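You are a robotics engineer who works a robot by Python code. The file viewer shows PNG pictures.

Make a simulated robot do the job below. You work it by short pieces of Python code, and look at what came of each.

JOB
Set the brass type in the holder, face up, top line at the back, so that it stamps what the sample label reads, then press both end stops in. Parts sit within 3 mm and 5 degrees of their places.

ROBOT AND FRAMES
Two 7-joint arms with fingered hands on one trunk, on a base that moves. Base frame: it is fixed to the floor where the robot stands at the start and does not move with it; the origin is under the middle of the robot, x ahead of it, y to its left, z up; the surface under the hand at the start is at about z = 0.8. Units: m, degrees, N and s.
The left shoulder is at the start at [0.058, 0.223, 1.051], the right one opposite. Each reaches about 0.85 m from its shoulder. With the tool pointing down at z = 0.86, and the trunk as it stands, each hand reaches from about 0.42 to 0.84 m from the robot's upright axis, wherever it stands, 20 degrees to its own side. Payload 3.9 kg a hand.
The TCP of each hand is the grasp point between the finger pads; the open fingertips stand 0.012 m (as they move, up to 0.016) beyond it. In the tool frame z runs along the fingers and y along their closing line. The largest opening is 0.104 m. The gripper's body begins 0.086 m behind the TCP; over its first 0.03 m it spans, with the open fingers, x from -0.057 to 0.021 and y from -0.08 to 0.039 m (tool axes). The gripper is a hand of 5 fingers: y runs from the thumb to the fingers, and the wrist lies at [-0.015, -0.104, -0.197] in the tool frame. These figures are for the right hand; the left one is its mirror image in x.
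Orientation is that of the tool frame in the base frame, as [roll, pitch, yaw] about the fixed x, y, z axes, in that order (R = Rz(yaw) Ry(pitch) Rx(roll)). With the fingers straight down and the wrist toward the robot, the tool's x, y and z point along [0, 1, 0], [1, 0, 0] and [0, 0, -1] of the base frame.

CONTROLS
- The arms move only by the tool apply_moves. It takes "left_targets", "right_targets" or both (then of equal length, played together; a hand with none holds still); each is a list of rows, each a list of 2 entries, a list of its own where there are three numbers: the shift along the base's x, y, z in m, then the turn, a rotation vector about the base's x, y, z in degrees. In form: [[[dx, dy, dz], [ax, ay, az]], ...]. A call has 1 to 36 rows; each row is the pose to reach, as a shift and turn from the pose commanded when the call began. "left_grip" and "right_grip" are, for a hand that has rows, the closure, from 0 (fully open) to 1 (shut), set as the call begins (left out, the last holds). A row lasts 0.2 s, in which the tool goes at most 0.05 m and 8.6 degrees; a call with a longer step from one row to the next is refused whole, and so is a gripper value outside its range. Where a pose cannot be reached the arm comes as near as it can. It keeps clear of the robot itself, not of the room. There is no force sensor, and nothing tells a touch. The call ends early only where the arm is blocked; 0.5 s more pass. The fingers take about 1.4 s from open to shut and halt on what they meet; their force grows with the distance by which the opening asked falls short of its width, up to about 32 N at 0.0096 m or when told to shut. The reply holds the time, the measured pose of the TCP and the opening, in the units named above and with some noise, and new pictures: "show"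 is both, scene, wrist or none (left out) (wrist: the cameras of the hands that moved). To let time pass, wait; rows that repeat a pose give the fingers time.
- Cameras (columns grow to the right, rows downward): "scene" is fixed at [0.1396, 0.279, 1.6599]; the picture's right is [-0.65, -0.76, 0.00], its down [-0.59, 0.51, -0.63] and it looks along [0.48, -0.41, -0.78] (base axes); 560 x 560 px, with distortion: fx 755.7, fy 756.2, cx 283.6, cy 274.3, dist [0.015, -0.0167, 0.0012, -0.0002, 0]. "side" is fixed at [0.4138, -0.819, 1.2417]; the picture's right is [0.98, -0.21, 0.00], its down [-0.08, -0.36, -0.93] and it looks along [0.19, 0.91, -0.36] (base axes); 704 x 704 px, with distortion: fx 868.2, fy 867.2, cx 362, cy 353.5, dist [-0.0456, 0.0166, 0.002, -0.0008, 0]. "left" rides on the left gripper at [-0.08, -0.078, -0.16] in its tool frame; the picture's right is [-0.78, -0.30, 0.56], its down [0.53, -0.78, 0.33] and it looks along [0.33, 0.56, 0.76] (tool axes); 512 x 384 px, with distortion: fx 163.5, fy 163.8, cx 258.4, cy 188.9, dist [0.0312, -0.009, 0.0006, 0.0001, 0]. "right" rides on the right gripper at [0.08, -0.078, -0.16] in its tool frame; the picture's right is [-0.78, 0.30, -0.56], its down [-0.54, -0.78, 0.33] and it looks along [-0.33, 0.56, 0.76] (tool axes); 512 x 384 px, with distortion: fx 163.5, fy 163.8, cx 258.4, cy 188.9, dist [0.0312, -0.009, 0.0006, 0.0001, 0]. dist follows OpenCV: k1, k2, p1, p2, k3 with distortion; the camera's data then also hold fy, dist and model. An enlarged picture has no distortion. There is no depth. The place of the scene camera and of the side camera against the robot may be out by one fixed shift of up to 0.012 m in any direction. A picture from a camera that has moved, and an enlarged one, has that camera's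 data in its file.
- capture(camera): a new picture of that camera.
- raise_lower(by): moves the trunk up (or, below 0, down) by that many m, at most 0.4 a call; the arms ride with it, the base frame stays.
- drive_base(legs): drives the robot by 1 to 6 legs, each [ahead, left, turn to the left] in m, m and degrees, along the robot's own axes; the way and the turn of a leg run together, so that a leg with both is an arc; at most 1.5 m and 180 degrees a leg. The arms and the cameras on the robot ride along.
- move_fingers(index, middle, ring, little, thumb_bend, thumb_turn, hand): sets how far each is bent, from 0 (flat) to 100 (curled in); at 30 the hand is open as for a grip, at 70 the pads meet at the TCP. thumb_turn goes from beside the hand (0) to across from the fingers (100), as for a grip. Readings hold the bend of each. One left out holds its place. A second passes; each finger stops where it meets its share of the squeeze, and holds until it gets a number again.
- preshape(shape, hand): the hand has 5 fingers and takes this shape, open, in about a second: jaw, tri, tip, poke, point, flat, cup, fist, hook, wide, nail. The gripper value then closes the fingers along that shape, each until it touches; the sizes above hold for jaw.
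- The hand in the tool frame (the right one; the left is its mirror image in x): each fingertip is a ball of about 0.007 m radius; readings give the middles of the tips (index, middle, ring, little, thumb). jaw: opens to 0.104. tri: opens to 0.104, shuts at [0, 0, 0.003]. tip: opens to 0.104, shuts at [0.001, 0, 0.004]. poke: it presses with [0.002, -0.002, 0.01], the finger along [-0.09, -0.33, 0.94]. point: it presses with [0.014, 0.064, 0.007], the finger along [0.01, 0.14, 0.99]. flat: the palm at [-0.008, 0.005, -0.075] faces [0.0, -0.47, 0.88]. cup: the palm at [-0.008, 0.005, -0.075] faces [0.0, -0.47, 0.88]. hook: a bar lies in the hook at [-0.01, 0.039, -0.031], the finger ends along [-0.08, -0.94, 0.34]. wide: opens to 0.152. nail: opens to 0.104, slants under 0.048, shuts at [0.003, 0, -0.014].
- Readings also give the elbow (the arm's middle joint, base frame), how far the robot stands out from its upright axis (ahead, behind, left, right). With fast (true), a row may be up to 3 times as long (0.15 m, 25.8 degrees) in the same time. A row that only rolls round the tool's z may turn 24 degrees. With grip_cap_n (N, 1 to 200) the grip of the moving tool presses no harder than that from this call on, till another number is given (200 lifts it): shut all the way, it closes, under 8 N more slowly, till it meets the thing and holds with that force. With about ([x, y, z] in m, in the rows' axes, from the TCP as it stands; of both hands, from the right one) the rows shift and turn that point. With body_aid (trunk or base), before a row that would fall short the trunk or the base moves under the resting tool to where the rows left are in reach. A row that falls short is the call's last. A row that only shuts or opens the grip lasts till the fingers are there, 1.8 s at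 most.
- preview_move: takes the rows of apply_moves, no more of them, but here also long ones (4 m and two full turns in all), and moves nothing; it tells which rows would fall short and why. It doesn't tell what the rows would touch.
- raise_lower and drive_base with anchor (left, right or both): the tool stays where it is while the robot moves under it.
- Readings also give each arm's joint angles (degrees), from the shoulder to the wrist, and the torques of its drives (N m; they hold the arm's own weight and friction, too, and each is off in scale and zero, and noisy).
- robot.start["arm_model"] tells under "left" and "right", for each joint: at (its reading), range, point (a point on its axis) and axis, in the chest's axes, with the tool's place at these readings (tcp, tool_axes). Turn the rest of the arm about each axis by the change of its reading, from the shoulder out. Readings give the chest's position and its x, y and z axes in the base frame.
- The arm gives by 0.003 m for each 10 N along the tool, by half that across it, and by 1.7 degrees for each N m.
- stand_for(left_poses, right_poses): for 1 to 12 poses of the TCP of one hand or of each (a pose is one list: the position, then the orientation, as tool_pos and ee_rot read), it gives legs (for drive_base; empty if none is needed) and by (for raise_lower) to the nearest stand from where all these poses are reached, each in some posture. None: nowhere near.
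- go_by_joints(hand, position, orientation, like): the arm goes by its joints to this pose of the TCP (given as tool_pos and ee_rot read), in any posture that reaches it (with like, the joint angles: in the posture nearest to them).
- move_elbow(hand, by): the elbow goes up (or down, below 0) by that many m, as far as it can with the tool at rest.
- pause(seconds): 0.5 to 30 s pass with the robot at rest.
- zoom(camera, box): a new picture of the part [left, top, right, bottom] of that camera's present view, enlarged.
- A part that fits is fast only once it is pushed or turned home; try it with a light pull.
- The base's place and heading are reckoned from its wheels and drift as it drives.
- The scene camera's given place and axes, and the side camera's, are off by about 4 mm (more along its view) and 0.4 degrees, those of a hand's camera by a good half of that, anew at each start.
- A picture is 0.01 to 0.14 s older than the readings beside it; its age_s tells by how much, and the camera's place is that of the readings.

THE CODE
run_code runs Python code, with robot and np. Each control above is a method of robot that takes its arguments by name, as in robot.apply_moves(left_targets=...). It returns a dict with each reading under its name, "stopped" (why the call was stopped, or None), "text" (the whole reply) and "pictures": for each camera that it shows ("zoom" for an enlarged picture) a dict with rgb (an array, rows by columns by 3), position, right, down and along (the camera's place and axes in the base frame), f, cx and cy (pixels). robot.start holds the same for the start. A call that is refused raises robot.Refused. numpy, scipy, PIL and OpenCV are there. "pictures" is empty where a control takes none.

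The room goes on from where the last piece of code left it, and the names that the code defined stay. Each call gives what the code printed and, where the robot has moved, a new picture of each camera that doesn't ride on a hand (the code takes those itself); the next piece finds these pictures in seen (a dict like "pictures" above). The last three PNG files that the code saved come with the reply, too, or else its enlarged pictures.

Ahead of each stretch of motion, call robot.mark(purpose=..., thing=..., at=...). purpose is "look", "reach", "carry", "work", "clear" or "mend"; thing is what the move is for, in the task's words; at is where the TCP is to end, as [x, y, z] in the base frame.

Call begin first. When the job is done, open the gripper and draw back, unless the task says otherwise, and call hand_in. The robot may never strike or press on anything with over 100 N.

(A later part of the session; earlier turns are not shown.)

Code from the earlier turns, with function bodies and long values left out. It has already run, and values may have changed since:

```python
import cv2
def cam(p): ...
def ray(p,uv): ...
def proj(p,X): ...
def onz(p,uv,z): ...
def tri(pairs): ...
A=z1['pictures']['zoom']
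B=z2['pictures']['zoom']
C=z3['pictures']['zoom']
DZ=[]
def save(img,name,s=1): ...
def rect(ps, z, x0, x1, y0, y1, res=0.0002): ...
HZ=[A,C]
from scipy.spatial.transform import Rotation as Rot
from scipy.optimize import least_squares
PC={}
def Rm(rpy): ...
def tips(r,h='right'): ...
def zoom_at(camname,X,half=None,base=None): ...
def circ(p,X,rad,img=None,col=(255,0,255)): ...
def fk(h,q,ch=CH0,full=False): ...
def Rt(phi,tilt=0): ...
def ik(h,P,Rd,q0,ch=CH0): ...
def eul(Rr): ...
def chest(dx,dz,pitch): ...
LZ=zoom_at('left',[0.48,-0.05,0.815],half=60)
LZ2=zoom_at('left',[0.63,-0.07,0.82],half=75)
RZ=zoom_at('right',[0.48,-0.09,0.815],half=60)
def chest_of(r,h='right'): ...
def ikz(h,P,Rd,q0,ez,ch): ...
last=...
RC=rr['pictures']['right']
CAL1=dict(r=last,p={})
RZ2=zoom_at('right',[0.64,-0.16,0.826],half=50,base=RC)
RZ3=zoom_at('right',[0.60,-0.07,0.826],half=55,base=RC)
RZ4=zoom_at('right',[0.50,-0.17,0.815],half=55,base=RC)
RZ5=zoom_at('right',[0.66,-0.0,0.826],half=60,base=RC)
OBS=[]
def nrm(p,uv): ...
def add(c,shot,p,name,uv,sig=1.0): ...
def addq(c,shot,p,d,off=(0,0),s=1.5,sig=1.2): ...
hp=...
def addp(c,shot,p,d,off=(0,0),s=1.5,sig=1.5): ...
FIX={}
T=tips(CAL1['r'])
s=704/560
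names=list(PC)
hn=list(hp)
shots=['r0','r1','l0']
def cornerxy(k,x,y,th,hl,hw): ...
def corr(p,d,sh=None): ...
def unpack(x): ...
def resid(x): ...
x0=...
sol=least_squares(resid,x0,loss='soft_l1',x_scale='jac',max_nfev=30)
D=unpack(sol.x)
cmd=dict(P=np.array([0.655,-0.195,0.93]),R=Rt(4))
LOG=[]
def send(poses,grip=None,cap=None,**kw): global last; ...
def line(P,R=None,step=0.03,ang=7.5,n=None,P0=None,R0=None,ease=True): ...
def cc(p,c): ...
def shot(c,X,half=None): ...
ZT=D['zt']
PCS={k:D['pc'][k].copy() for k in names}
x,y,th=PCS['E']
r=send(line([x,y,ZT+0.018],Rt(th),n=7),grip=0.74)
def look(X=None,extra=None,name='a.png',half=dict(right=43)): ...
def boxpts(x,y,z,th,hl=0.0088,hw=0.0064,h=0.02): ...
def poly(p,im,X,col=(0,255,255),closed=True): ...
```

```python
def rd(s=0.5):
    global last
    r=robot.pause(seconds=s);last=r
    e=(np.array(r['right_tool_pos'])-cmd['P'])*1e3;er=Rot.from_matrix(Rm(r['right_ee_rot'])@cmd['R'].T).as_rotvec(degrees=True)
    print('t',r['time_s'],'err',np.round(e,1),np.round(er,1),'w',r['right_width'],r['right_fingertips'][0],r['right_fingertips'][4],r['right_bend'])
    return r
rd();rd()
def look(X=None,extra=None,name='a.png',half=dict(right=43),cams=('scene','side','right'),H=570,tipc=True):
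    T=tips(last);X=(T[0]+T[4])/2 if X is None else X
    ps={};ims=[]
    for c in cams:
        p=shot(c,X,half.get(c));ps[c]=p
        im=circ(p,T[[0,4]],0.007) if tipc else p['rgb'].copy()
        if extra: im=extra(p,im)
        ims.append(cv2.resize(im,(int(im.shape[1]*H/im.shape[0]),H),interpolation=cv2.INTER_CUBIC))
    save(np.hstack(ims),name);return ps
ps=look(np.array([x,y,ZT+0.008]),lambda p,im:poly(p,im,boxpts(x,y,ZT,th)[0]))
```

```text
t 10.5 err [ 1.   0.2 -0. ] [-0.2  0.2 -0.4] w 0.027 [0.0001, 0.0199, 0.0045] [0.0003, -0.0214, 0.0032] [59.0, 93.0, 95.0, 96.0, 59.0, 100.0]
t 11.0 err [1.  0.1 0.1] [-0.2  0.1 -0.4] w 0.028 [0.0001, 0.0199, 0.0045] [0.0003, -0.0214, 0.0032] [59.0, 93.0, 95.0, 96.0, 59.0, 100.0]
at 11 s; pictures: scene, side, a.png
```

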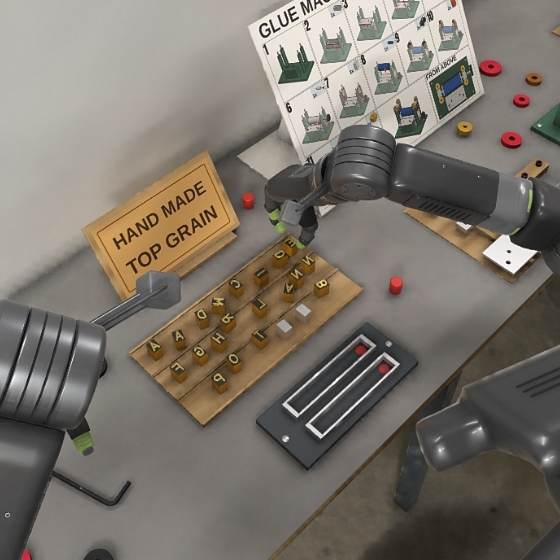

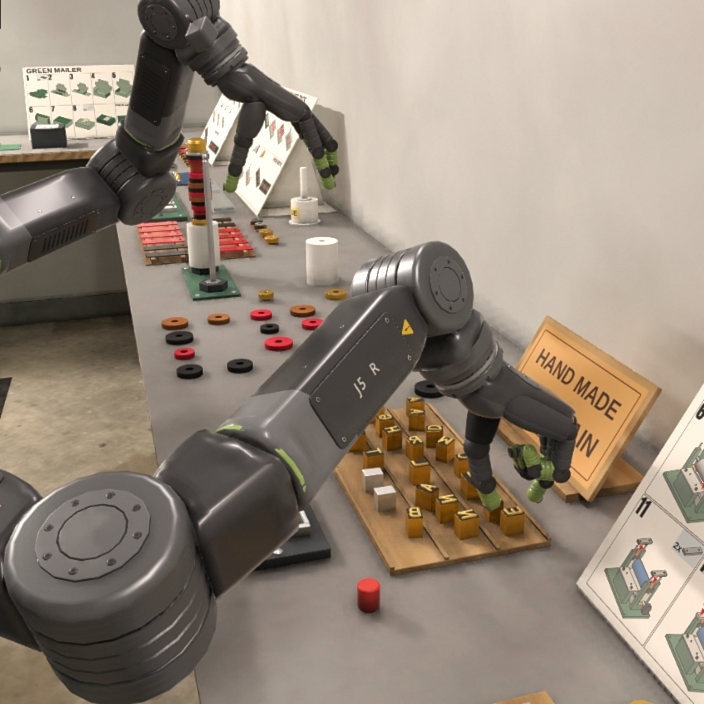

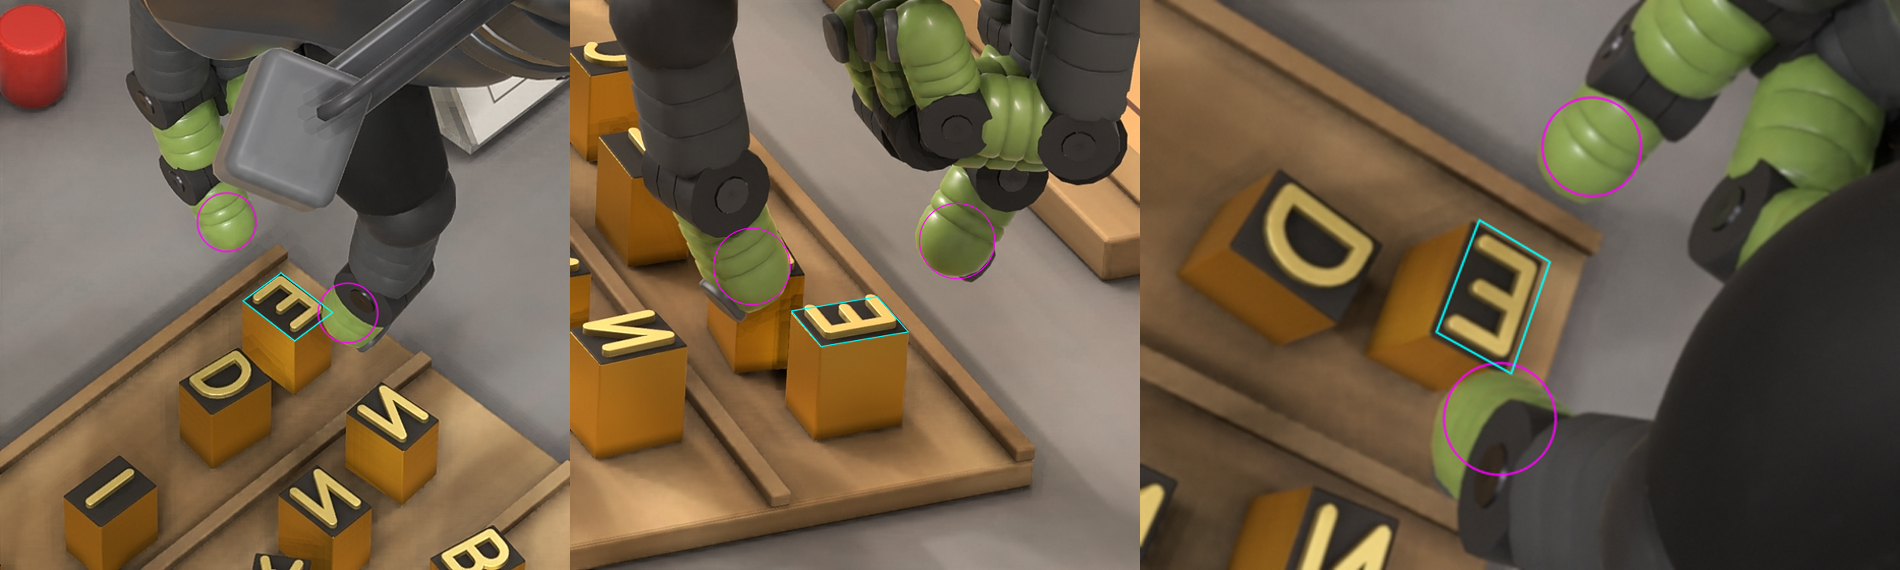

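```python
def rectplane(p,O,ex,ey,wx,wy,res=1e-4):
    a=np.arange(-wx,wx,res);b=np.arange(wy,-wy,-res);Aa,Bb=np.meshgrid(a,b)
    P=O+Aa.reshape(-1,1)*ex+Bb.reshape(-1,1)*ey
    uv=proj(p,P).reshape(Aa.shape+(2,)).astype(np.float32)
    return cv2.remap(p['rgb'],uv[...,0],uv[...,1],cv2.INTER_CUBIC)
def grid(im,res,step=0.005):
    im=im.copy();h,w=im.shape[:2];ov=im.copy()
    for k in range(-20,21):
        u=int(round(w/2+k*step/res));v=int(round(h/2+k*step/res))
        cv2.line(ov,(u,0),(u,h),(0,255,255) if k%2==0 else (255,255,255),1);cv2.line(ov,(0,v),(w,v),(0,255,255) if k%2==0 else (255,255,255),1)
    return cv2.addWeighted(im,0.7,ov,0.3,0)
O=np.array(last['right_tool_pos']);Rr=Rm(last['right_ee_rot'])
save(grid(rectplane(ps['side'],O,Rr[:,1],-Rr[:,2],0.06,0.04),1e-4),'a.png')
```

```text
at 11 s; pictures: a.png
```

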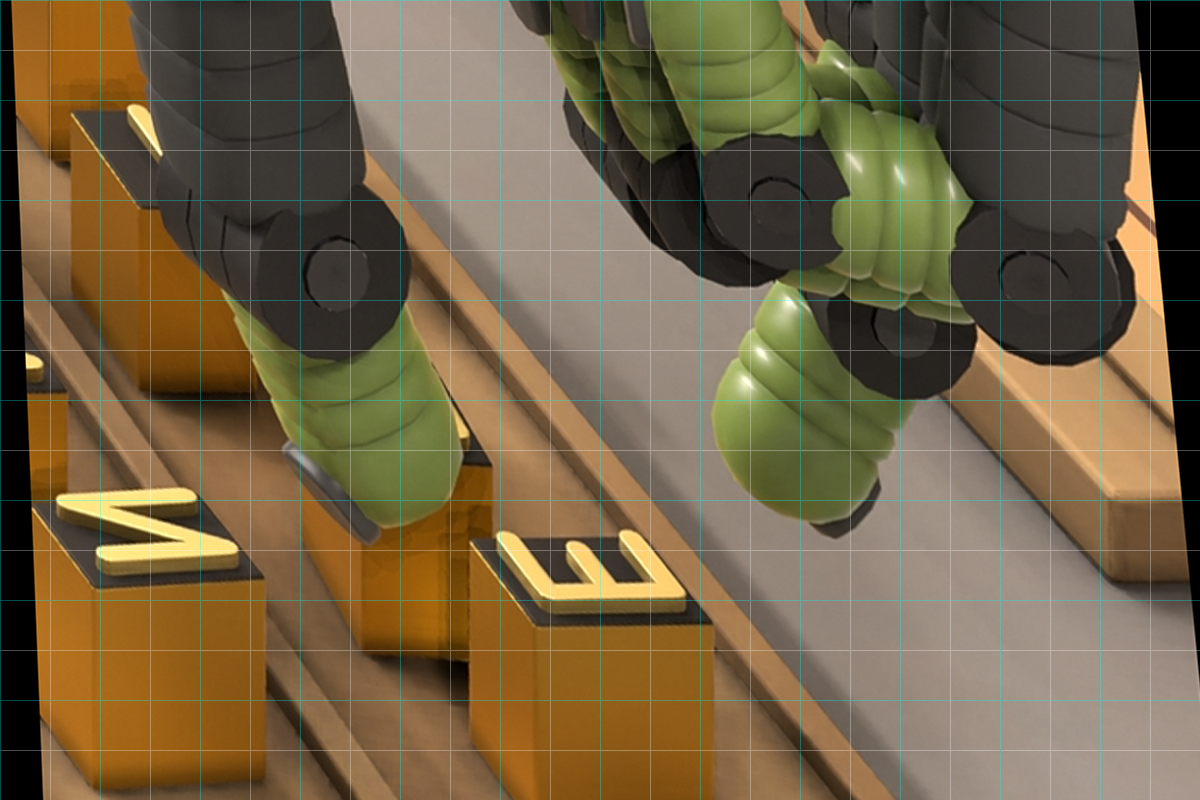

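```python
print('mark',tri([(cc(A,'scene'),(211,207)),(cc(RZ4,'right'),((274+.5)/1.5-.5,(892-576+.5)/1.5-.5))]))
robot.mark(purpose='reach',thing='brass type E',at=[x,y,ZT])
r=send(line([x,y,ZT],n=4))
r=send([(cmd['P'],cmd['R'])],grip=1.0,cap=8)
print(r['right_fingertips'],r['right_bend'])
ps=look(np.array([x,y,ZT]),lambda p,im:poly(p,im,boxpts(x,y,ZT,th)[0]))
```

```text
mark (array([ 0.4981, -0.155 ,  0.8119]), [0.00016916848379404224, 0.00016916848379411583])
t 12.3 n 4 pos [0.6919, -0.1967, 0.8268] err [0.3 0.  0.1] [-0.2  0.2 -0.4] w 0.028 elb 0.9445 q [101  39 -69  86  59 -78  41] 
t 13.5 n 1 pos [0.692, -0.1966, 0.8267] err [ 0.4  0.1 -0. ] [-0.2  0.2 -0.4] w 0.015 elb 0.9445 q [101  39 -69  86  59 -78  41] 
[[0.0014, 0.0132, 0.0036], [-0.0075, -0.0048, -0.0493], [-0.0251, -0.0069, -0.0569], [-0.0367, -0.0079, -0.0627], [-0.0007, -0.0153, 0.0028]] [65.0, 94.0, 96.0, 97.0, 64.0, 100.0]
at 13 s; pictures: scene, side, a.png
```

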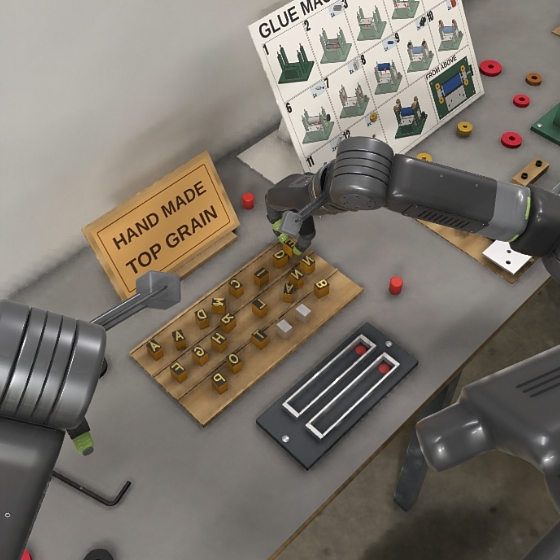

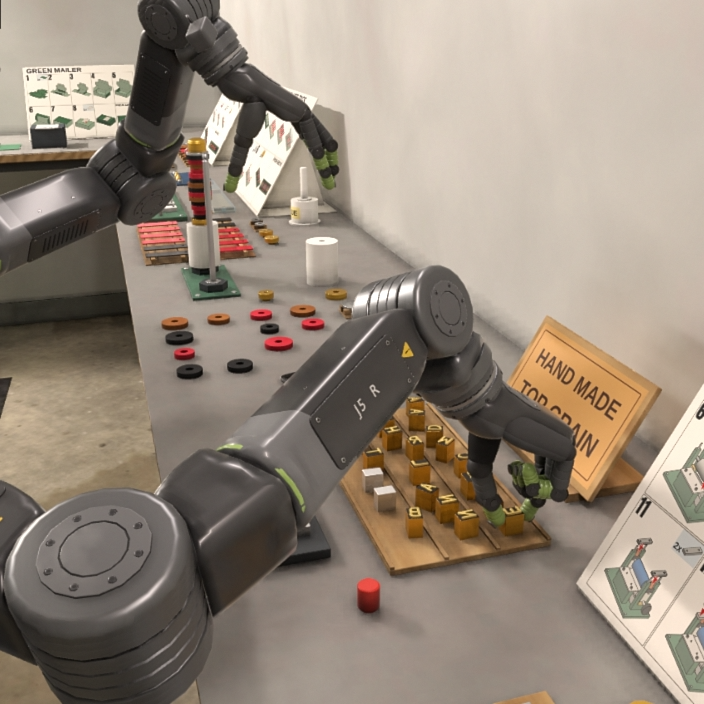

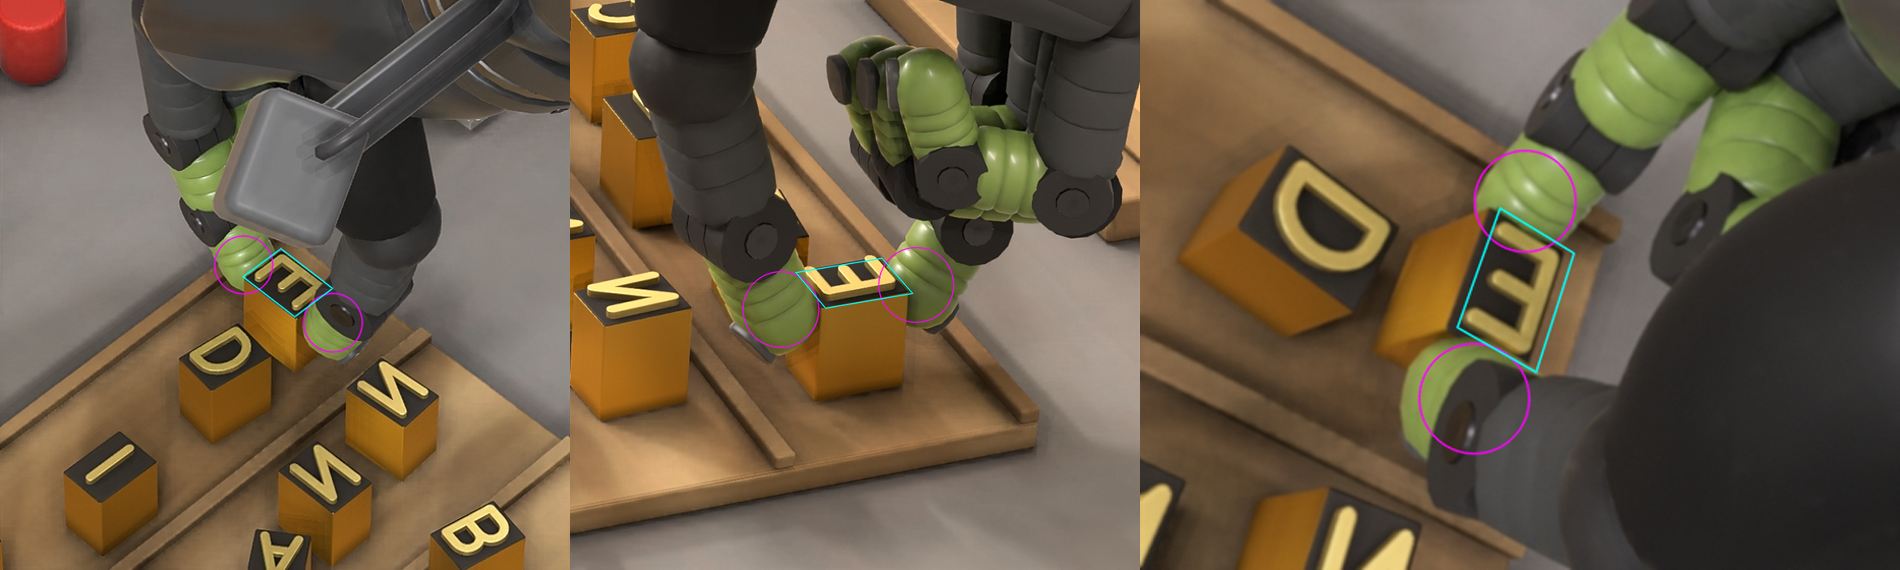

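```python
hpD=D['hp']
Lc=(hpD['bBL']+hpD['bFL']+hpD['fBL']+hpD['fFL'])/4;Rc_=(hpD['bBR']+hpD['bFR']+hpD['fBR']+hpD['fFR'])/4
HO=(Lc+Rc_)/2;HO[2]=0;hv=(Lc-Rc_);hv[2]=0;hv/=np.linalg.norm(hv);hu=np.array([hv[1],-hv[0],0]);HTH=np.degrees(np.arctan2(hu[1],hu[0]))
print(HO,HTH)
def hw_(u,v,z): return HO+u*hu+v*hv+np.array([0,0,z])
def toh(P): P=np.array(P);return np.array([(P-HO)@hu,(P-HO)@hv,P[2]])
def recth(ps_,z,u0=-0.04,u1=0.04,v0=-0.08,v1=0.08,res=1e-4):
    us=np.arange(u1,u0,-res);vs=np.arange(v1,v0,-res);U,V=np.meshgrid(us,vs,indexing='ij')
    P=HO+U.reshape(-1,1)*hu+V.reshape(-1,1)*hv+[0,0,z]
    out=np.zeros(U.shape+(3,),np.uint8);Wt=np.zeros(U.shape,np.float32)
    for p in ps_:
        uv=proj(p,P).reshape(U.shape+(2,)).astype(np.float32);h,w=p['rgb'].shape[:2]
        m=np.minimum(np.minimum(uv[...,0],w-1-uv[...,0]),np.minimum(uv[...,1],h-1-uv[...,1]))
        im=cv2.remap(p['rgb'],uv[...,0],uv[...,1],cv2.INTER_CUBIC);sel=m>Wt;out[sel]=im[sel];Wt[sel]=m[sel]
    return out
HZc=[cc(p,'scene') for p in HZ];Bc=cc(B,'side')
ZW=D['zh'];ZF=0.8115
import matplotlib
matplotlib.use('Agg')
import matplotlib.pyplot as plt
fig,ax=plt.subplots(4,1,figsize=(18,13))
us=np.arange(.04,-.04,-1e-4)*1e3;vs=np.arange(.08,-.08,-1e-4)*1e3
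for nm,pp in(('scene',HZc),('side',[Bc])):
    for i,z in enumerate((ZW,ZF)):
        g=recth(pp,z).astype(float).mean(2)
        ax[i].plot(us,g[:,300:500].mean(1),label=nm+'L');ax[i].plot(us,g[:,900:1100].mean(1),label=nm+'R')
        ax[2+i].plot(vs,g[170:230].mean(0),label=nm+'b');ax[2+i].plot(vs,g[570:630].mean(0),label=nm+'f')
for a in ax: a.legend();a.grid(which='both');a.minorticks_on()
for a in ax[:2]: a.set_xticks(np.arange(-40,41,2))
for a in ax[2:]: a.set_xticks(np.arange(-80,81,4))
plt.tight_layout();plt.savefig('a.png',dpi=100);plt.close()
```

```text
[ 0.4737 -0.0978  0.    ] 4.873285480649312
Traceback (most recent call last):
  File "code23", line 18, in <module>
    import matplotlib
ModuleNotFoundError: No module named 'matplotlib'
at 13 s; pictures: none, as the robot has not moved
```

```python
from scipy.ndimage import gaussian_filter1d
from scipy.signal import find_peaks
us=np.arange(.04,-.04,-1e-4)*1e3;vs=np.arange(.08,-.08,-1e-4)*1e3
def edges(prof,ax,thr=3):
    g=gaussian_filter1d(prof,1.5,order=1);pk,_=find_peaks(np.abs(g),height=thr,distance=4)
    return ' '.join('%.1f(%+d)'%(ax[i],g[i]) for i in pk)
for nm,pp in(('scene',HZc),('side',[Bc])):
    for z in (ZW,ZF):
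        g=recth(pp,z).astype(float).mean(2);th_=3 if z==ZW else 1.2
        print(nm,z)
        print(' uL',edges(g[:,300:500].mean(1),us,th_));print(' uR',edges(g[:,1000:1200].mean(1),us,th_))
        print(' vb',edges(g[170:230].mean(0),vs,th_));print(' vf',edges(g[570:630].mean(0),vs,th_))
save(recth(HZc,ZF),'a.png');save(recth([Bc],ZW),'b.png')
```

```text
scene 0.8194071473790381
 uL 33.6(+35) 30.8(-33) 28.8(-9) 9.7(+30) 6.9(-40) 3.7(-4) 3.0(+3) -6.5(+41) -9.3(-29) -11.2(-13) -11.8(-3) -12.8(-3) -13.5(-3) -29.8(+8) -30.4(+30) -33.2(-43) -36.0(-3) -36.9(+3)
 uR 33.6(+29) 30.8(-32) 28.8(-9) 10.3(+5) 9.7(+25) 7.0(-39) 3.0(+3) -6.6(+31) -9.3(-27) -11.2(-12) -11.9(-3) -12.9(-3) -14.3(+3) -29.8(+6) -30.4(+25) -33.1(-40) -36.9(+4)
 vb 78.0(+4) 76.5(+3) 76.1(-3) 75.0(+18) 69.1(-35) -64.5(+8) -69.2(+18) -69.8(+3) -74.8(-31)
 vf 78.0(+3) 77.6(+3) 76.4(+4) 76.0(-4) 75.0(+19) 69.1(-38) -64.5(+7) -69.2(+20) -74.8(-31)
scene 0.8115
 uL 37.2(-2) 36.7(+35) 34.3(+1) 33.8(-33) 32.8(+1) 31.8(-9) 31.2(-1) 30.4(-1) 30.0(-1) 28.5(+1) 12.6(+30) 9.8(-41) 8.1(-1) 7.2(-1) 6.5(-4) 5.8(+3) -3.3(-2) -3.8(+40) -6.1(+1) -6.6(-28) -7.5(+1) -8.5(-13) -9.1(-3) -9.6(+1) -10.2(-3) -10.9(-3) -11.6(+2) -24.4(-1) -27.3(+8) -27.9(+30) -30.7(-42) -32.2(-1) -33.5(-3) -34.5(+3)
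 uR 37.2(-2) 36.6(+28) 34.4(+2) 33.9(-31) 32.9(+1) 31.9(-9) 31.2(-1) 30.1(-1) 29.2(+2) 28.5(+1) 13.1(+6) 12.5(+24) 9.8(-39) 7.9(-1) 7.1(-1) 6.6(-2) 5.8(+3) -3.3(-1) -3.9(+31) -6.1(+1) -6.6(-27) -7.5(+1) -8.6(-12) -9.2(-3) -9.7(+1) -10.2(-3) -10.9(-1) -11.7(+3) -27.3(+7) -27.9(+25) -30.7(-41) -31.2(+1) -32.2(-1) -32.7(-1) -33.5(-2) -34.5(+4)
 vb 75.0(+4) 74.2(-1) 73.5(+3) 73.0(-3) 72.0(+17) 66.0(-38) 65.5(+2) -52.5(+5) -64.3(-1) -65.9(-3) -68.9(+7) -70.1(+1) -71.5(+1) -73.3(+14) -73.7(+18) -78.5(+1) -79.2(-32) -79.8(+2)
 vf 75.0(+4) 74.5(+3) 74.1(-2) 73.4(+4) 72.9(-4) 71.9(+18) 65.9(-37) 65.5(+2) -52.6(+3) -64.3(-1) -65.9(-3) -68.9(+7) -70.3(+2) -71.7(+1) -73.7(+18) -79.3(-32)
side 0.8194071473790381
 uL 33.3(+29) 30.8(+8) 30.3(-10) 28.6(-15) 27.5(-3) 26.3(-12) 10.1(+18) 9.4(+15) 7.0(+9) 6.6(-20) 5.0(-3) 4.1(-21) 3.5(+3) -6.8(+30) -9.3(+10) -9.8(-14) -11.3(-9) -12.3(-4) -13.0(-17) -29.9(+18) -30.7(+14) -33.1(+10) -33.6(-27) -35.2(-21) -35.8(+3)
 uR 33.3(+30) 30.9(+5) 30.4(-21) 28.6(-19) 10.1(+14) 9.4(+18) 7.4(-3) 7.0(+6) 6.6(-41) 4.2(-4) 3.6(+3) -6.8(+31) -9.3(+8) -9.7(-22) -11.3(-22) -12.9(-5) -13.5(+3) -29.8(+14) -30.7(+17) -32.7(-3) -33.1(+9) -33.5(-44) -35.1(-4) -35.9(+4)
 vb 74.4(+19) 69.6(+6) 68.7(-5) 67.8(-16) 53.7(-3) 53.0(-3) -66.4(+3) -69.4(+24) -74.1(+3) -75.0(-10) -75.8(-19)
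 vf 74.4(+19) 69.6(+6) 68.8(-8) 67.8(-13) 52.9(-3) -66.4(+3) -69.4(+22) -74.1(+4) -75.0(-10) -75.8(-19)
side 0.8115
 uL 36.1(+29) 34.0(-1) 33.5(+8) 33.0(-15) 32.5(+2) 32.0(+1) 31.3(-12) 29.9(-2) 28.9(-14) 28.4(+2) 12.4(+15) 11.7(+17) 9.7(-2) 9.3(+8) 8.8(-23) 8.3(+1) 7.2(-2) 6.3(-21) 5.7(+3) -4.8(+31) -6.9(-2) -7.4(+10) -7.8(-15) -9.4(-11) -9.9(+1) -10.3(-2) -11.1(-20) -11.7(+2) -28.3(+16) -29.2(+16) -31.2(-2) -31.6(+10) -32.1(-40) -32.6(+2) -33.7(-11) -34.3(+3)
 uR 36.1(+30) 34.0(-1) 33.6(+5) 33.1(-21) 32.6(+1) 31.3(-19) 30.3(-1) 29.8(-1) 28.4(+1) 12.4(+13) 11.7(+18) 9.7(-3) 9.3(+7) 8.8(-40) 7.2(-1) 6.4(-4) 5.8(+3) -4.8(+30) -6.9(-2) -7.3(+7) -7.7(-21) -9.4(-22) -10.4(-2) -11.0(-4) -11.6(+3) -28.3(+14) -29.1(+16) -31.2(-3) -31.6(+10) -32.0(-44) -33.1(-1) -33.7(-4) -34.4(+4)
 vb 68.1(-3) 65.4(+1) -54.2(+5) -56.5(-1) -57.3(+23) -58.0(-1) -62.0(+3) -63.0(-9) -63.8(-19) -68.5(+1) -75.7(-4)
 vf 67.5(-3) 65.5(+1) -54.2(+5) -56.5(-1) -57.3(+22) -58.0(-1) -62.0(+4) -63.0(-10) -63.8(-19) -68.5(+1) -75.9(-4) -77.5(+1)
at 13 s; pictures: a.png, b.png
```

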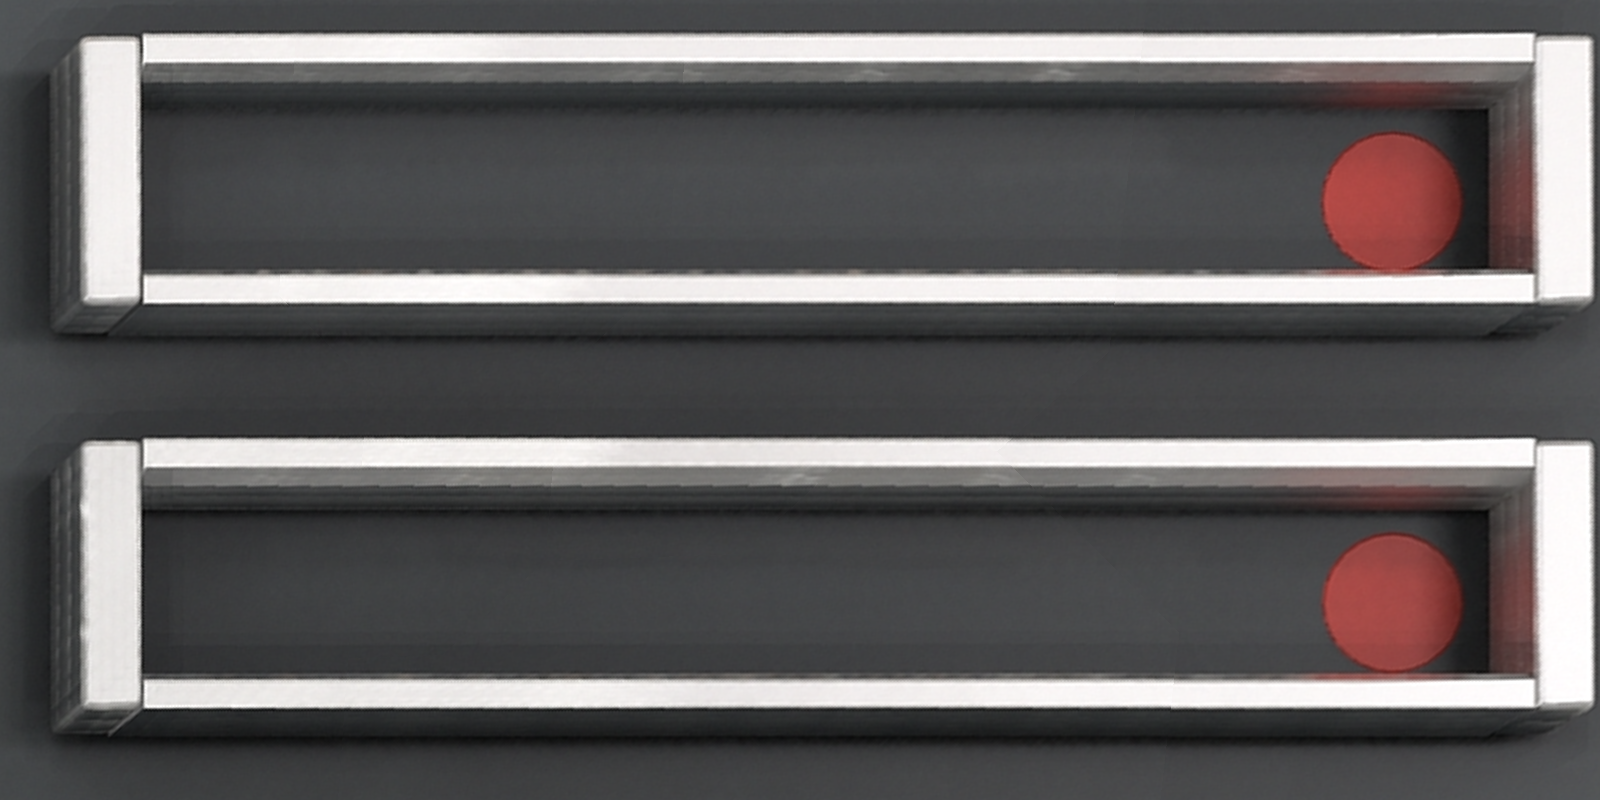

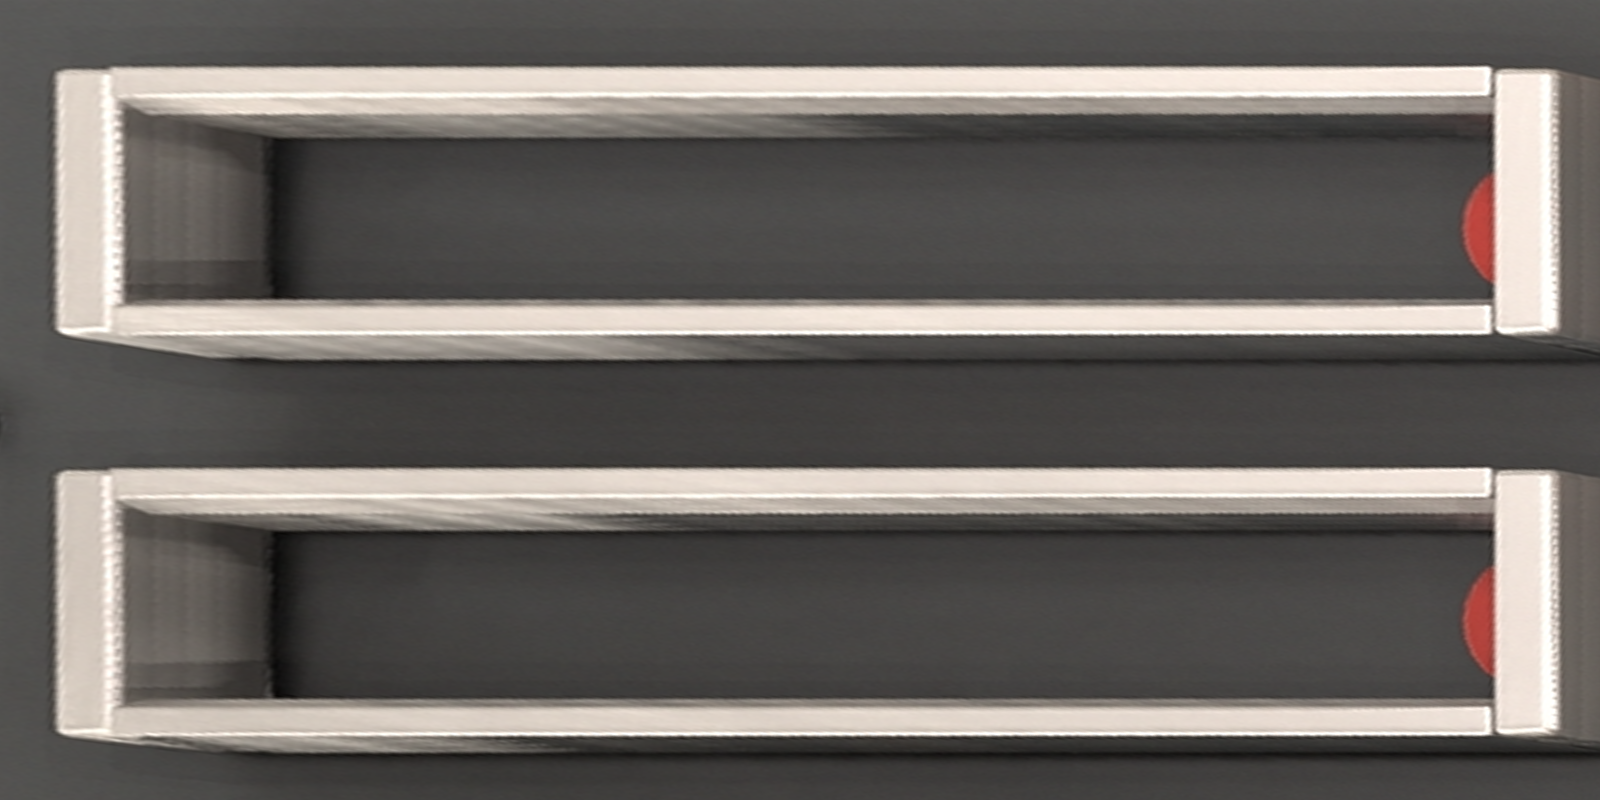

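```python
UB,UF=0.0201,-0.01995
def slot(i): return 0.0624-0.01315*i
def prof(n):
    v=np.minimum(np.minimum(np.arange(n)+0.6,n-np.arange(n)-0.4),2.6);return np.cumsum(v)/v.sum()
def transfer(P1,R1,up=0.026,down=0.022,bump=0.014,nup=2,ndown=3,vmax=0.04,dyaw=None):
    P0,R0=cmd['P'],cmd['R'];P1=np.array(P1,float);out=[]
    for f in ((0.4,1.0) if nup==2 else np.arange(1,nup+1)/nup):
        if up>0: out.append((P0+[0,0,up*f],R0))
    a=P0+[0,0,up];b=P1+[0,0,down]
    rv=Rot.from_matrix(R1@R0.T).as_rotvec()
    if dyaw is not None: rv=np.array([0,0,np.radians(dyaw)])
    n=3
    while True:
        s=prof(n);ds=np.diff(np.r_[0,s]).max()
        if ds*np.linalg.norm(b-a)<=vmax and ds*np.degrees(np.linalg.norm(rv))<=8.3: break
        n+=1
    for j,t in enumerate(s):
        out.append((a+(b-a)*t+[0,0,bump*np.sin(np.pi*(j+1)/n)**0.7 if j<n-1 else 0],Rot.from_rotvec(rv*t).as_matrix()@R0))
    if down>0:
        for f in {1:(1,),2:(0.65,1),3:(0.45,0.82,1.0),4:(0.35,0.68,0.9,1.0)}[ndown]: out.append((b-[0,0,down*f],R1))
    return out
def pose(r=None):
    r=r or last;return np.array(r['right_tool_pos']),Rm(r['right_ee_rot'])
def Rz(a): return Rot.from_euler('z',a,degrees=True).as_matrix()
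def set_held(k):
    global held
    P,Rr=pose();x,y,th=PCS[k]
    held=dict(k=k,p=Rr.T@(np.array([x,y,ZT])-P),R=Rr.T@Rz(th))
def held_pose():
    P,Rr=pose();return P+Rr@held['p'],Rr@held['R']
def drawbox(p,im,Pt,Rb,col=(0,255,255),hl=0.0088,hw=0.0064,h=0.02):
    q=np.array([[hl,hw,0],[hl,-hw,0],[-hl,-hw,0],[-hl,hw,0]]);top=Pt+q@Rb.T;bot=top-Rb[:,2]*h
    poly(p,im,top,col)
    for j in range(4):
        k=(j+1)%4;nrm_=(top[j]+top[k])/2-Pt
        if nrm_@(p['position']-top[j])>0: poly(p,im,[top[j],bot[j],bot[k],top[k]],col,False)
    return im
def drawch(p,im,col=(255,255,0)):
    for u in(UB,UF): poly(p,im,[hw_(u+a,b,ZW) for a,b in((.0105,.069),(.0105,-.069),(-.0105,-.069),(-.0105,.069))],col)
    return im
def ov(p,im): return drawbox(p,drawch(p,im),*held_pose())
set_held('E');print(held)
ZH=ZF+0.02 # type top when seated
def tcp_for(Pt,th):
    Rr=Rz(th)@held['R'].T
    yaw=np.degrees(np.arctan2(Rr[1,1],Rr[0,1]));Rr=Rt(yaw)
    return np.array(Pt)-Rr@held['p'],Rr
Pg,Rg=tcp_for(hw_(UB,slot(0)-0.003,ZH+0.011),HTH)
robot.mark(purpose='carry',thing='brass type E',at=list(Pg-[0,0,0.011]))
r=send(transfer(Pg,Rg,down=0.018))
print(r['right_fingertips'][0],r['right_fingertips'][4],toh(held_pose()[0]))
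ps=look(held_pose()[0]-[0,0,0.01],ov,tipc=False)
```

```text
{'k': 'E', 'p': array([-0.0001, -0.0005, -0.    ]), 'R': array([[ 0.0062,  1.    , -0.0035],
       [ 1.    , -0.0062, -0.0035],
       [-0.0035, -0.0035, -1.    ]])}
t 16.7 n 14 pos [0.4892, -0.0359, 0.8426] err [0.  0.9 0.1] [-0.1  0.2 -0. ] w 0.0137 elb 0.9777 q [ 108   27  -76  124   61 -101   85] 
[0.0014, 0.0132, 0.0036] [-0.0007, -0.0153, 0.0028] [0.0202 0.0603 0.8426]
at 17 s; pictures: scene, side, a.png
```

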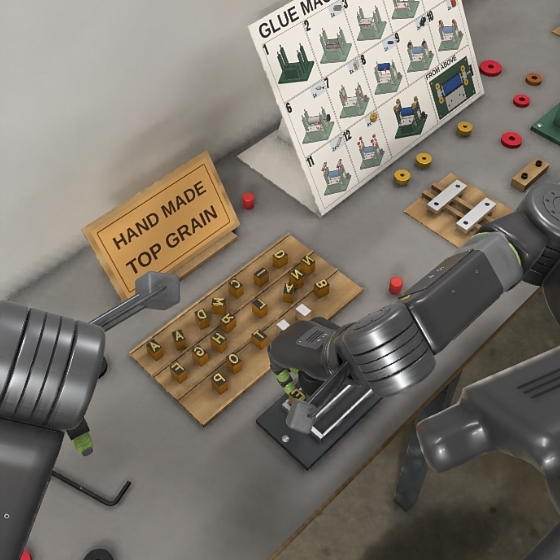

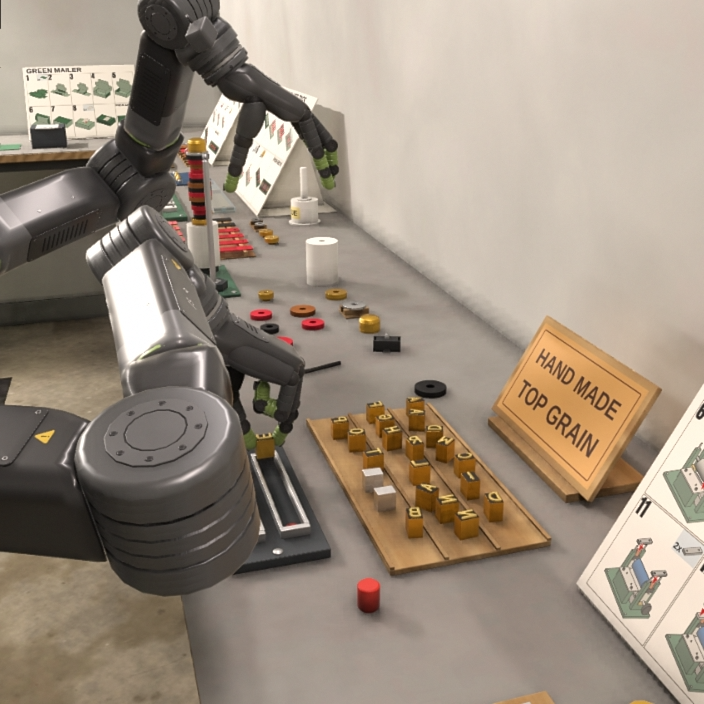

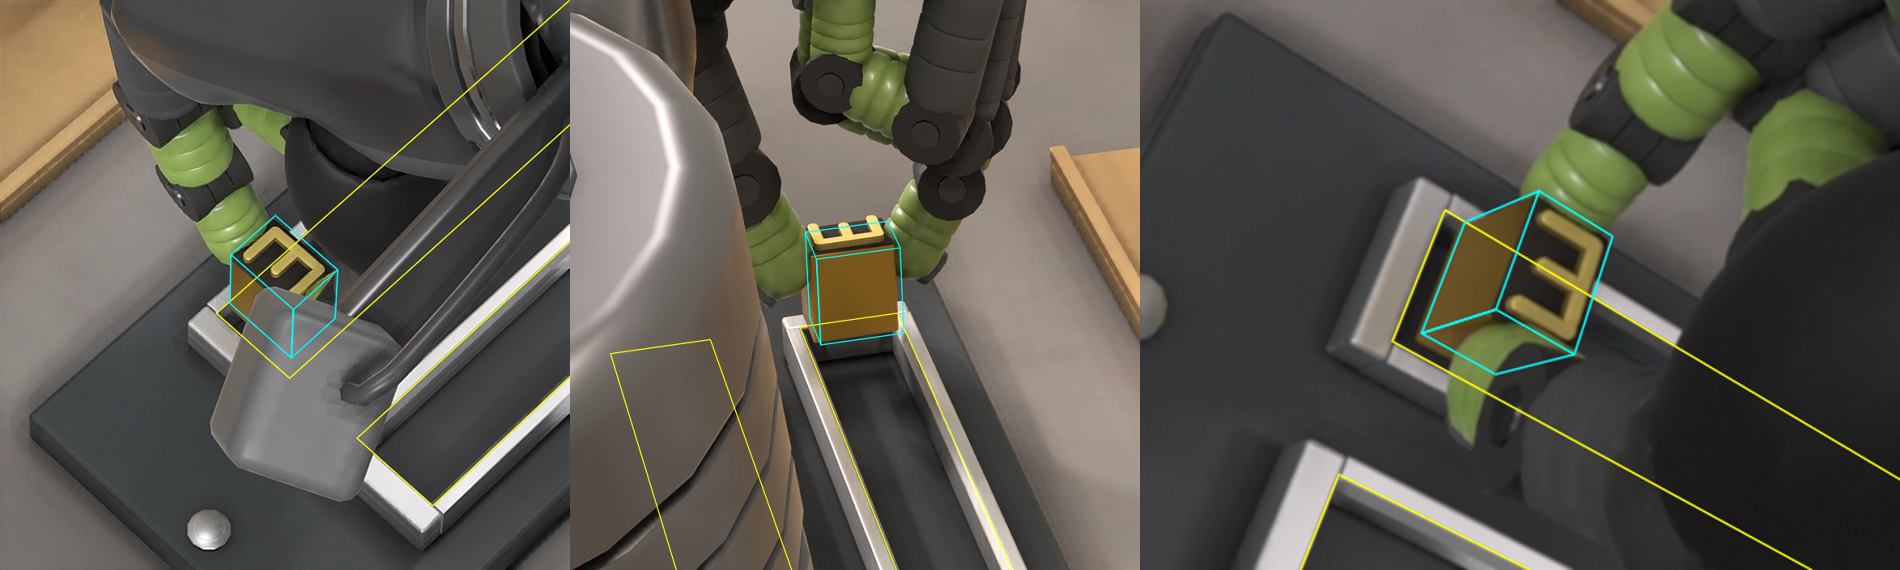

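```python
from scipy.ndimage import map_coordinates
def maps(p):
    if '_m' in p: return p['_m']
    f=cv2.GaussianBlur(p['rgb'].astype(np.float32),(0,0),0.7);R_,G_,B_=f[...,0],f[...,1],f[...,2]
    gr=G_/(R_+1);sat=(R_-B_)/(R_+8)
    br=np.clip((R_-B_),0,None)*np.clip((sat-0.35)/0.2,0,1)
    green=((G_>R_*1.0)&(G_-B_>22)).astype(np.float32)
    gly=((gr>0.76)&(R_-B_>55)&(R_>120)).astype(np.float32)
    p['_m']=(br,cv2.dilate(green,np.ones((3,3))),gly,f,sat);return p['_m']
def box_edges(p,Pt,Rb,hl=0.0088,hw=0.0064,h=0.02):
    q=np.array([[hl,hw,0],[hl,-hw,0],[-hl,-hw,0],[-hl,hw,0]]);bot=q-[0,0,h];E=[]
    c=Rb.T@(p['position']-Pt);vis=[]
    for j in range(4):
        k=(j+1)%4;n=(q[j]+q[k])/2;n=n/np.linalg.norm(n);d=c-q[j];vis.append(n@d/np.linalg.norm(d)>0.06)
    for j in range(4):
        k=(j+1)%4
        if not vis[j]: continue
        fc=(q[j]+q[k]+bot[j]+bot[k])/4
        E+=[(q[j],q[k],fc),(bot[j],bot[k],fc)]
        if not vis[j-1]: E.append((q[j],bot[j],fc))
        if not vis[k]: E.append((q[k],bot[k],fc))
    return E
def fitbox(ps,Pt,Rb,sp=0.002,sr=3,nobottom=False,verbose=True,sz=0.001):
    x=np.zeros(6);used={}
    def cur(x): return Pt+x[:3],Rot.from_rotvec(x[3:]).as_matrix()@Rb
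    for rng in(12,8,5,4):
        P_,R_=cur(x);M=[]
        for c,p in ps.items():
            br,green,gly,f,sat=maps(p);cnt=0
            for a,b,fc in box_edges(p,P_,R_):
                if nobottom and a[2]<-0.01 and b[2]<-0.01: continue
                ua,ub,uf=proj(p,P_+np.array([a,b,fc])@R_.T);t=(ub-ua)/np.linalg.norm(ub-ua);n=np.array([t[1],-t[0]])
                if n@(uf-ua)>0: n=-n
                for s in np.linspace(0.08,0.92,12):
                    X=a+(b-a)*s;u0=proj(p,P_+R_@X)[0];o=np.arange(-rng-3,rng+3.1,0.5);uv=u0+o[:,None]*n
                    g=lambda m:map_coordinates(m,[uv[:,1],uv[:,0]],order=1,mode='nearest')
                    pr=g(br);dg=-gaussian_filter1d(pr,1.5,order=1)*2;dg[:6]=0;dg[-6:]=0
                    i=int(np.argmax(dg*np.exp(-0.5*(o/rng)**2)))
                    if dg[i]<7 or i<6: continue
                    if g(green)[max(0,i-4):i+8].max()>0.3 or g(gly)[max(0,i-7):i-1].mean()>0.5: continue
                    if pr[i+5]>0.45*pr[i-5]: continue
                    M.append((p,X,u0+o[i]*n,n));cnt+=1
            used[c]=cnt
        if len(M)<8: print('fit: too few edges',used);return Pt,Rb
        def res(x):
            P_,R_=cur(x)
            return np.r_[[(proj(p,P_+R_@X)[0]-u)@n/1.2 for p,X,u,n in M],x[:3]/[sp,sp,sz],np.degrees(x[3:])/sr]
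        s=least_squares(res,x,loss='cauchy',x_scale=[1e-3]*3+[0.02]*3);x=s.x
    P_,R_=cur(x)
    if verbose: print('fit d(mm)',np.round(x[:3]*1e3,2),'rot',np.round(np.degrees(x[3:]),1),used,'rms',round(float(np.sqrt(np.mean(np.clip(s.fun[:-6],-3,3)**2))),2))
    return P_,R_
def report(Pt,Rb):
    e=Rot.from_matrix(Rz(HTH).T@Rb).as_euler('xyz',degrees=True)
    print('top(u,v,z mm)',np.round(toh(Pt)*1e3,2),'bottom',np.round(toh(Pt-Rb[:,2]*0.02)*1e3,2),'tilt u,v, yaw',np.round(e,1))
def showfit(ps,boxes,X,name='a.png',half=0.028,H=420):
    ims=[]
    for c,p in ps.items():
        im=p['rgb'].copy();u=proj(p,X)[0];hp_=half*p['f']/((X-p['position'])@p['along']);s=H/(2*hp_)
        M=np.array([[s,0,H/2-s*u[0]],[0,s,H/2-s*u[1]]]);im=cv2.warpAffine(im,M,(H,H),flags=cv2.INTER_CUBIC)
        q=dict(p);q['f']=p['f']*s;q['cx']=s*(p['cx']-u[0])+H/2;q['cy']=s*(p['cy']-u[1])+H/2;q.pop('fy',None)
        drawch(q,im)
        for b in boxes: drawbox(q,im,*b)
        ims.append(im)
    save(np.hstack(ims),name)
Pf,Rf=fitbox(ps,*held_pose());report(Pf,Rf)
for c in ps: report(*fitbox({c:ps[c]},*held_pose(),sz=0.0003))
showfit(ps,[(Pf,Rf)],Pf-[0,0,0.01],H=600)
```

```text
fit d(mm) [-1.26  0.77  0.44] rot [-1.1 -0.4  0.4] {'scene': 17, 'side': 39, 'right': 40} rms 0.67
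top(u,v,z mm) [ 19.03  61.16 843.05] bottom [ 19.13  60.8  823.05] tilt u,v, yaw [-1.  -0.3  0.4]
fit d(mm) [-1.04  0.81 -0.01] rot [-0.5  0.3  0. ] {'scene': 17} rms 0.02
top(u,v,z mm) [ 19.25  61.18 842.6 ] bottom [ 19.14  61.06 822.6 ] tilt u,v, yaw [-0.3  0.3  0. ]
fit d(mm) [-1.35  1.34  0.1 ] rot [-1.5 -1.1 -1.8] {'side': 41} rms 0.46
top(u,v,z mm) [ 18.99  61.73 842.71] bottom [ 19.33  61.22 822.72] tilt u,v, yaw [-1.4 -1.  -1.8]
fit d(mm) [-1.26  0.48 -0.07] rot [-0.9 -0.6  0. ] {'right': 40} rms 0.31
top(u,v,z mm) [ 19.    60.86 842.54] bottom [ 19.17  60.57 822.54] tilt u,v, yaw [-0.8 -0.5  0. ]
at 17 s; pictures: a.png
```

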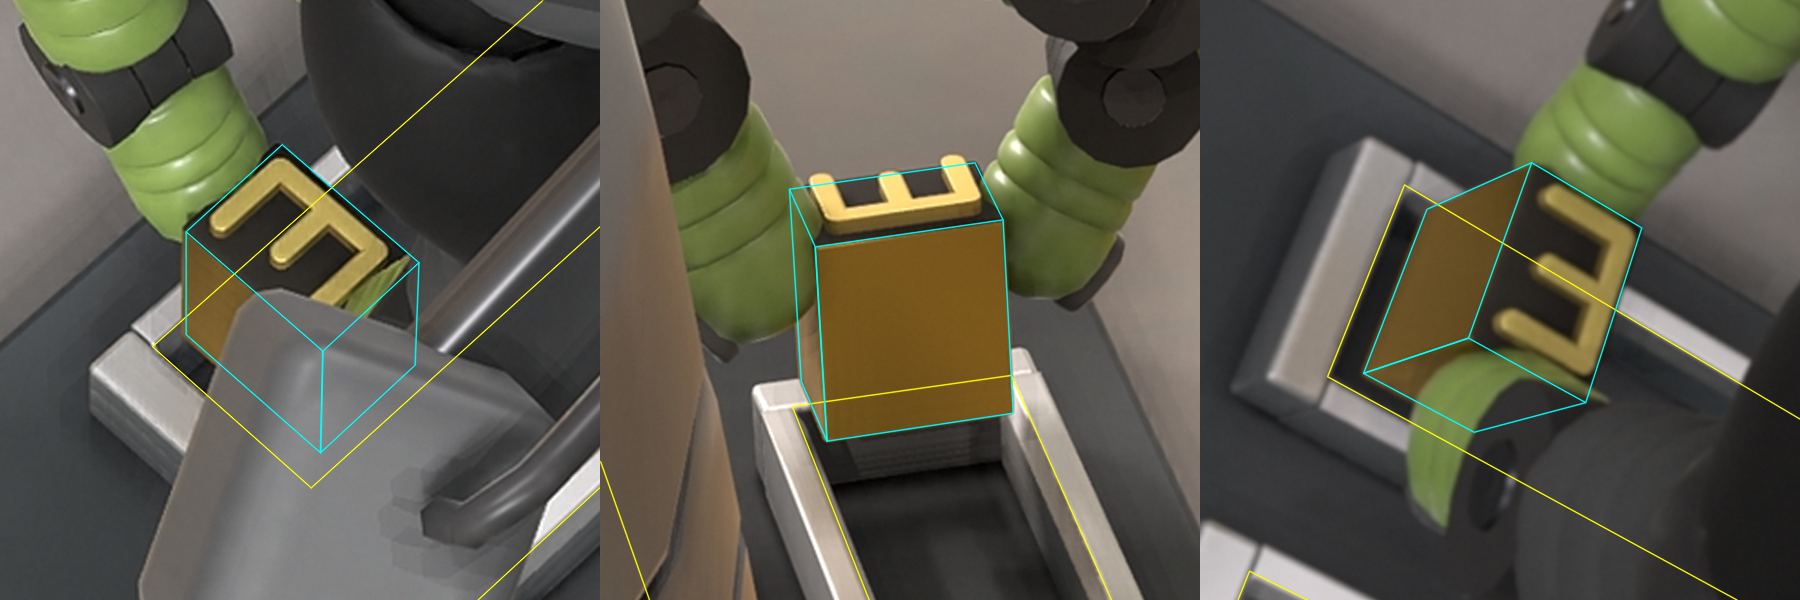

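```python
def update_held(Pf,Rf):
    P,Rr=pose();held['p']=Rr.T@(Pf-P);held['R']=Rr.T@Rf
def insert(Pf,Rf,u,v,ztop=None,fixtilt=True):
    ztop=ztop or ZH+0.0003
    mid=Pf-Rf[:,2]*0.012;h=toh(mid)
    yaw=Rot.from_matrix(Rz(HTH).T@Rf).as_euler('xyz',degrees=True)
    yw=(yaw[2]+90)%180-90
    rv=np.zeros(3)
    if abs(yw)>0.7: rv[2]=-yw
    if fixtilt:
        t=np.degrees(np.cross(Rf[:,2],[0,0,1]))
        if np.linalg.norm(t)>1.5: rv[:2]=t[:2]
    dR=Rot.from_rotvec(rv,degrees=True).as_matrix()
    P0=cmd['P'];Pm=pose()[0];rot_shift=(mid-Pm)-dR@(mid-Pm)
    du=(u-h[0])*hu+rot_shift;dv=(v-h[1])*hv;dz=np.array([0,0,ztop-Pf[2]]);R1=dR@cmd['R']
    rows=[(P0+du+dz*0.12,R1),(P0+du+dz*0.45,R1),(P0+du+dz*0.8+dv*0.3,R1),(P0+du+dz*0.93+dv*0.8,R1),(P0+du+dz+dv,R1)]
    return send(rows)
def measure(cams=('scene','side','right'),nobottom=False,show=True,**kw):
    Pt,Rb=held_pose();X=Pt-[0,0,0.008]
    ps={c:shot(c,X,43 if c=='right' else None) for c in cams}
    Pf,Rf=fitbox(ps,Pt,Rb,nobottom=nobottom,**kw);report(Pf,Rf)
    if show: showfit(ps,[(Pf,Rf)],X)
    return Pf,Rf,ps
update_held(Pf,Rf)
r=insert(Pf,Rf,UB,slot(0))
Pf,Rf,ps=measure(nobottom=True)
```

```text
t 18.2 n 5 pos [0.4908, -0.0345, 0.8302] err [ 0.8  0.7 -1. ] [-0.1  0.3 -0. ] w 0.0137 elb 0.9711 q [ 106   27  -77  124   59 -101   85] 
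fit d(mm) [-0.32 -0.21  0.67] rot [-2.3  0.5  0.5] {'scene': 6, 'side': 19, 'right': 8} rms 0.94
top(u,v,z mm) [ 20.41  62.24 831.32] bottom [ 20.25  61.09 811.35] tilt u,v, yaw [-3.3  0.5  0.9]
at 18 s; pictures: scene, side, a.png
```

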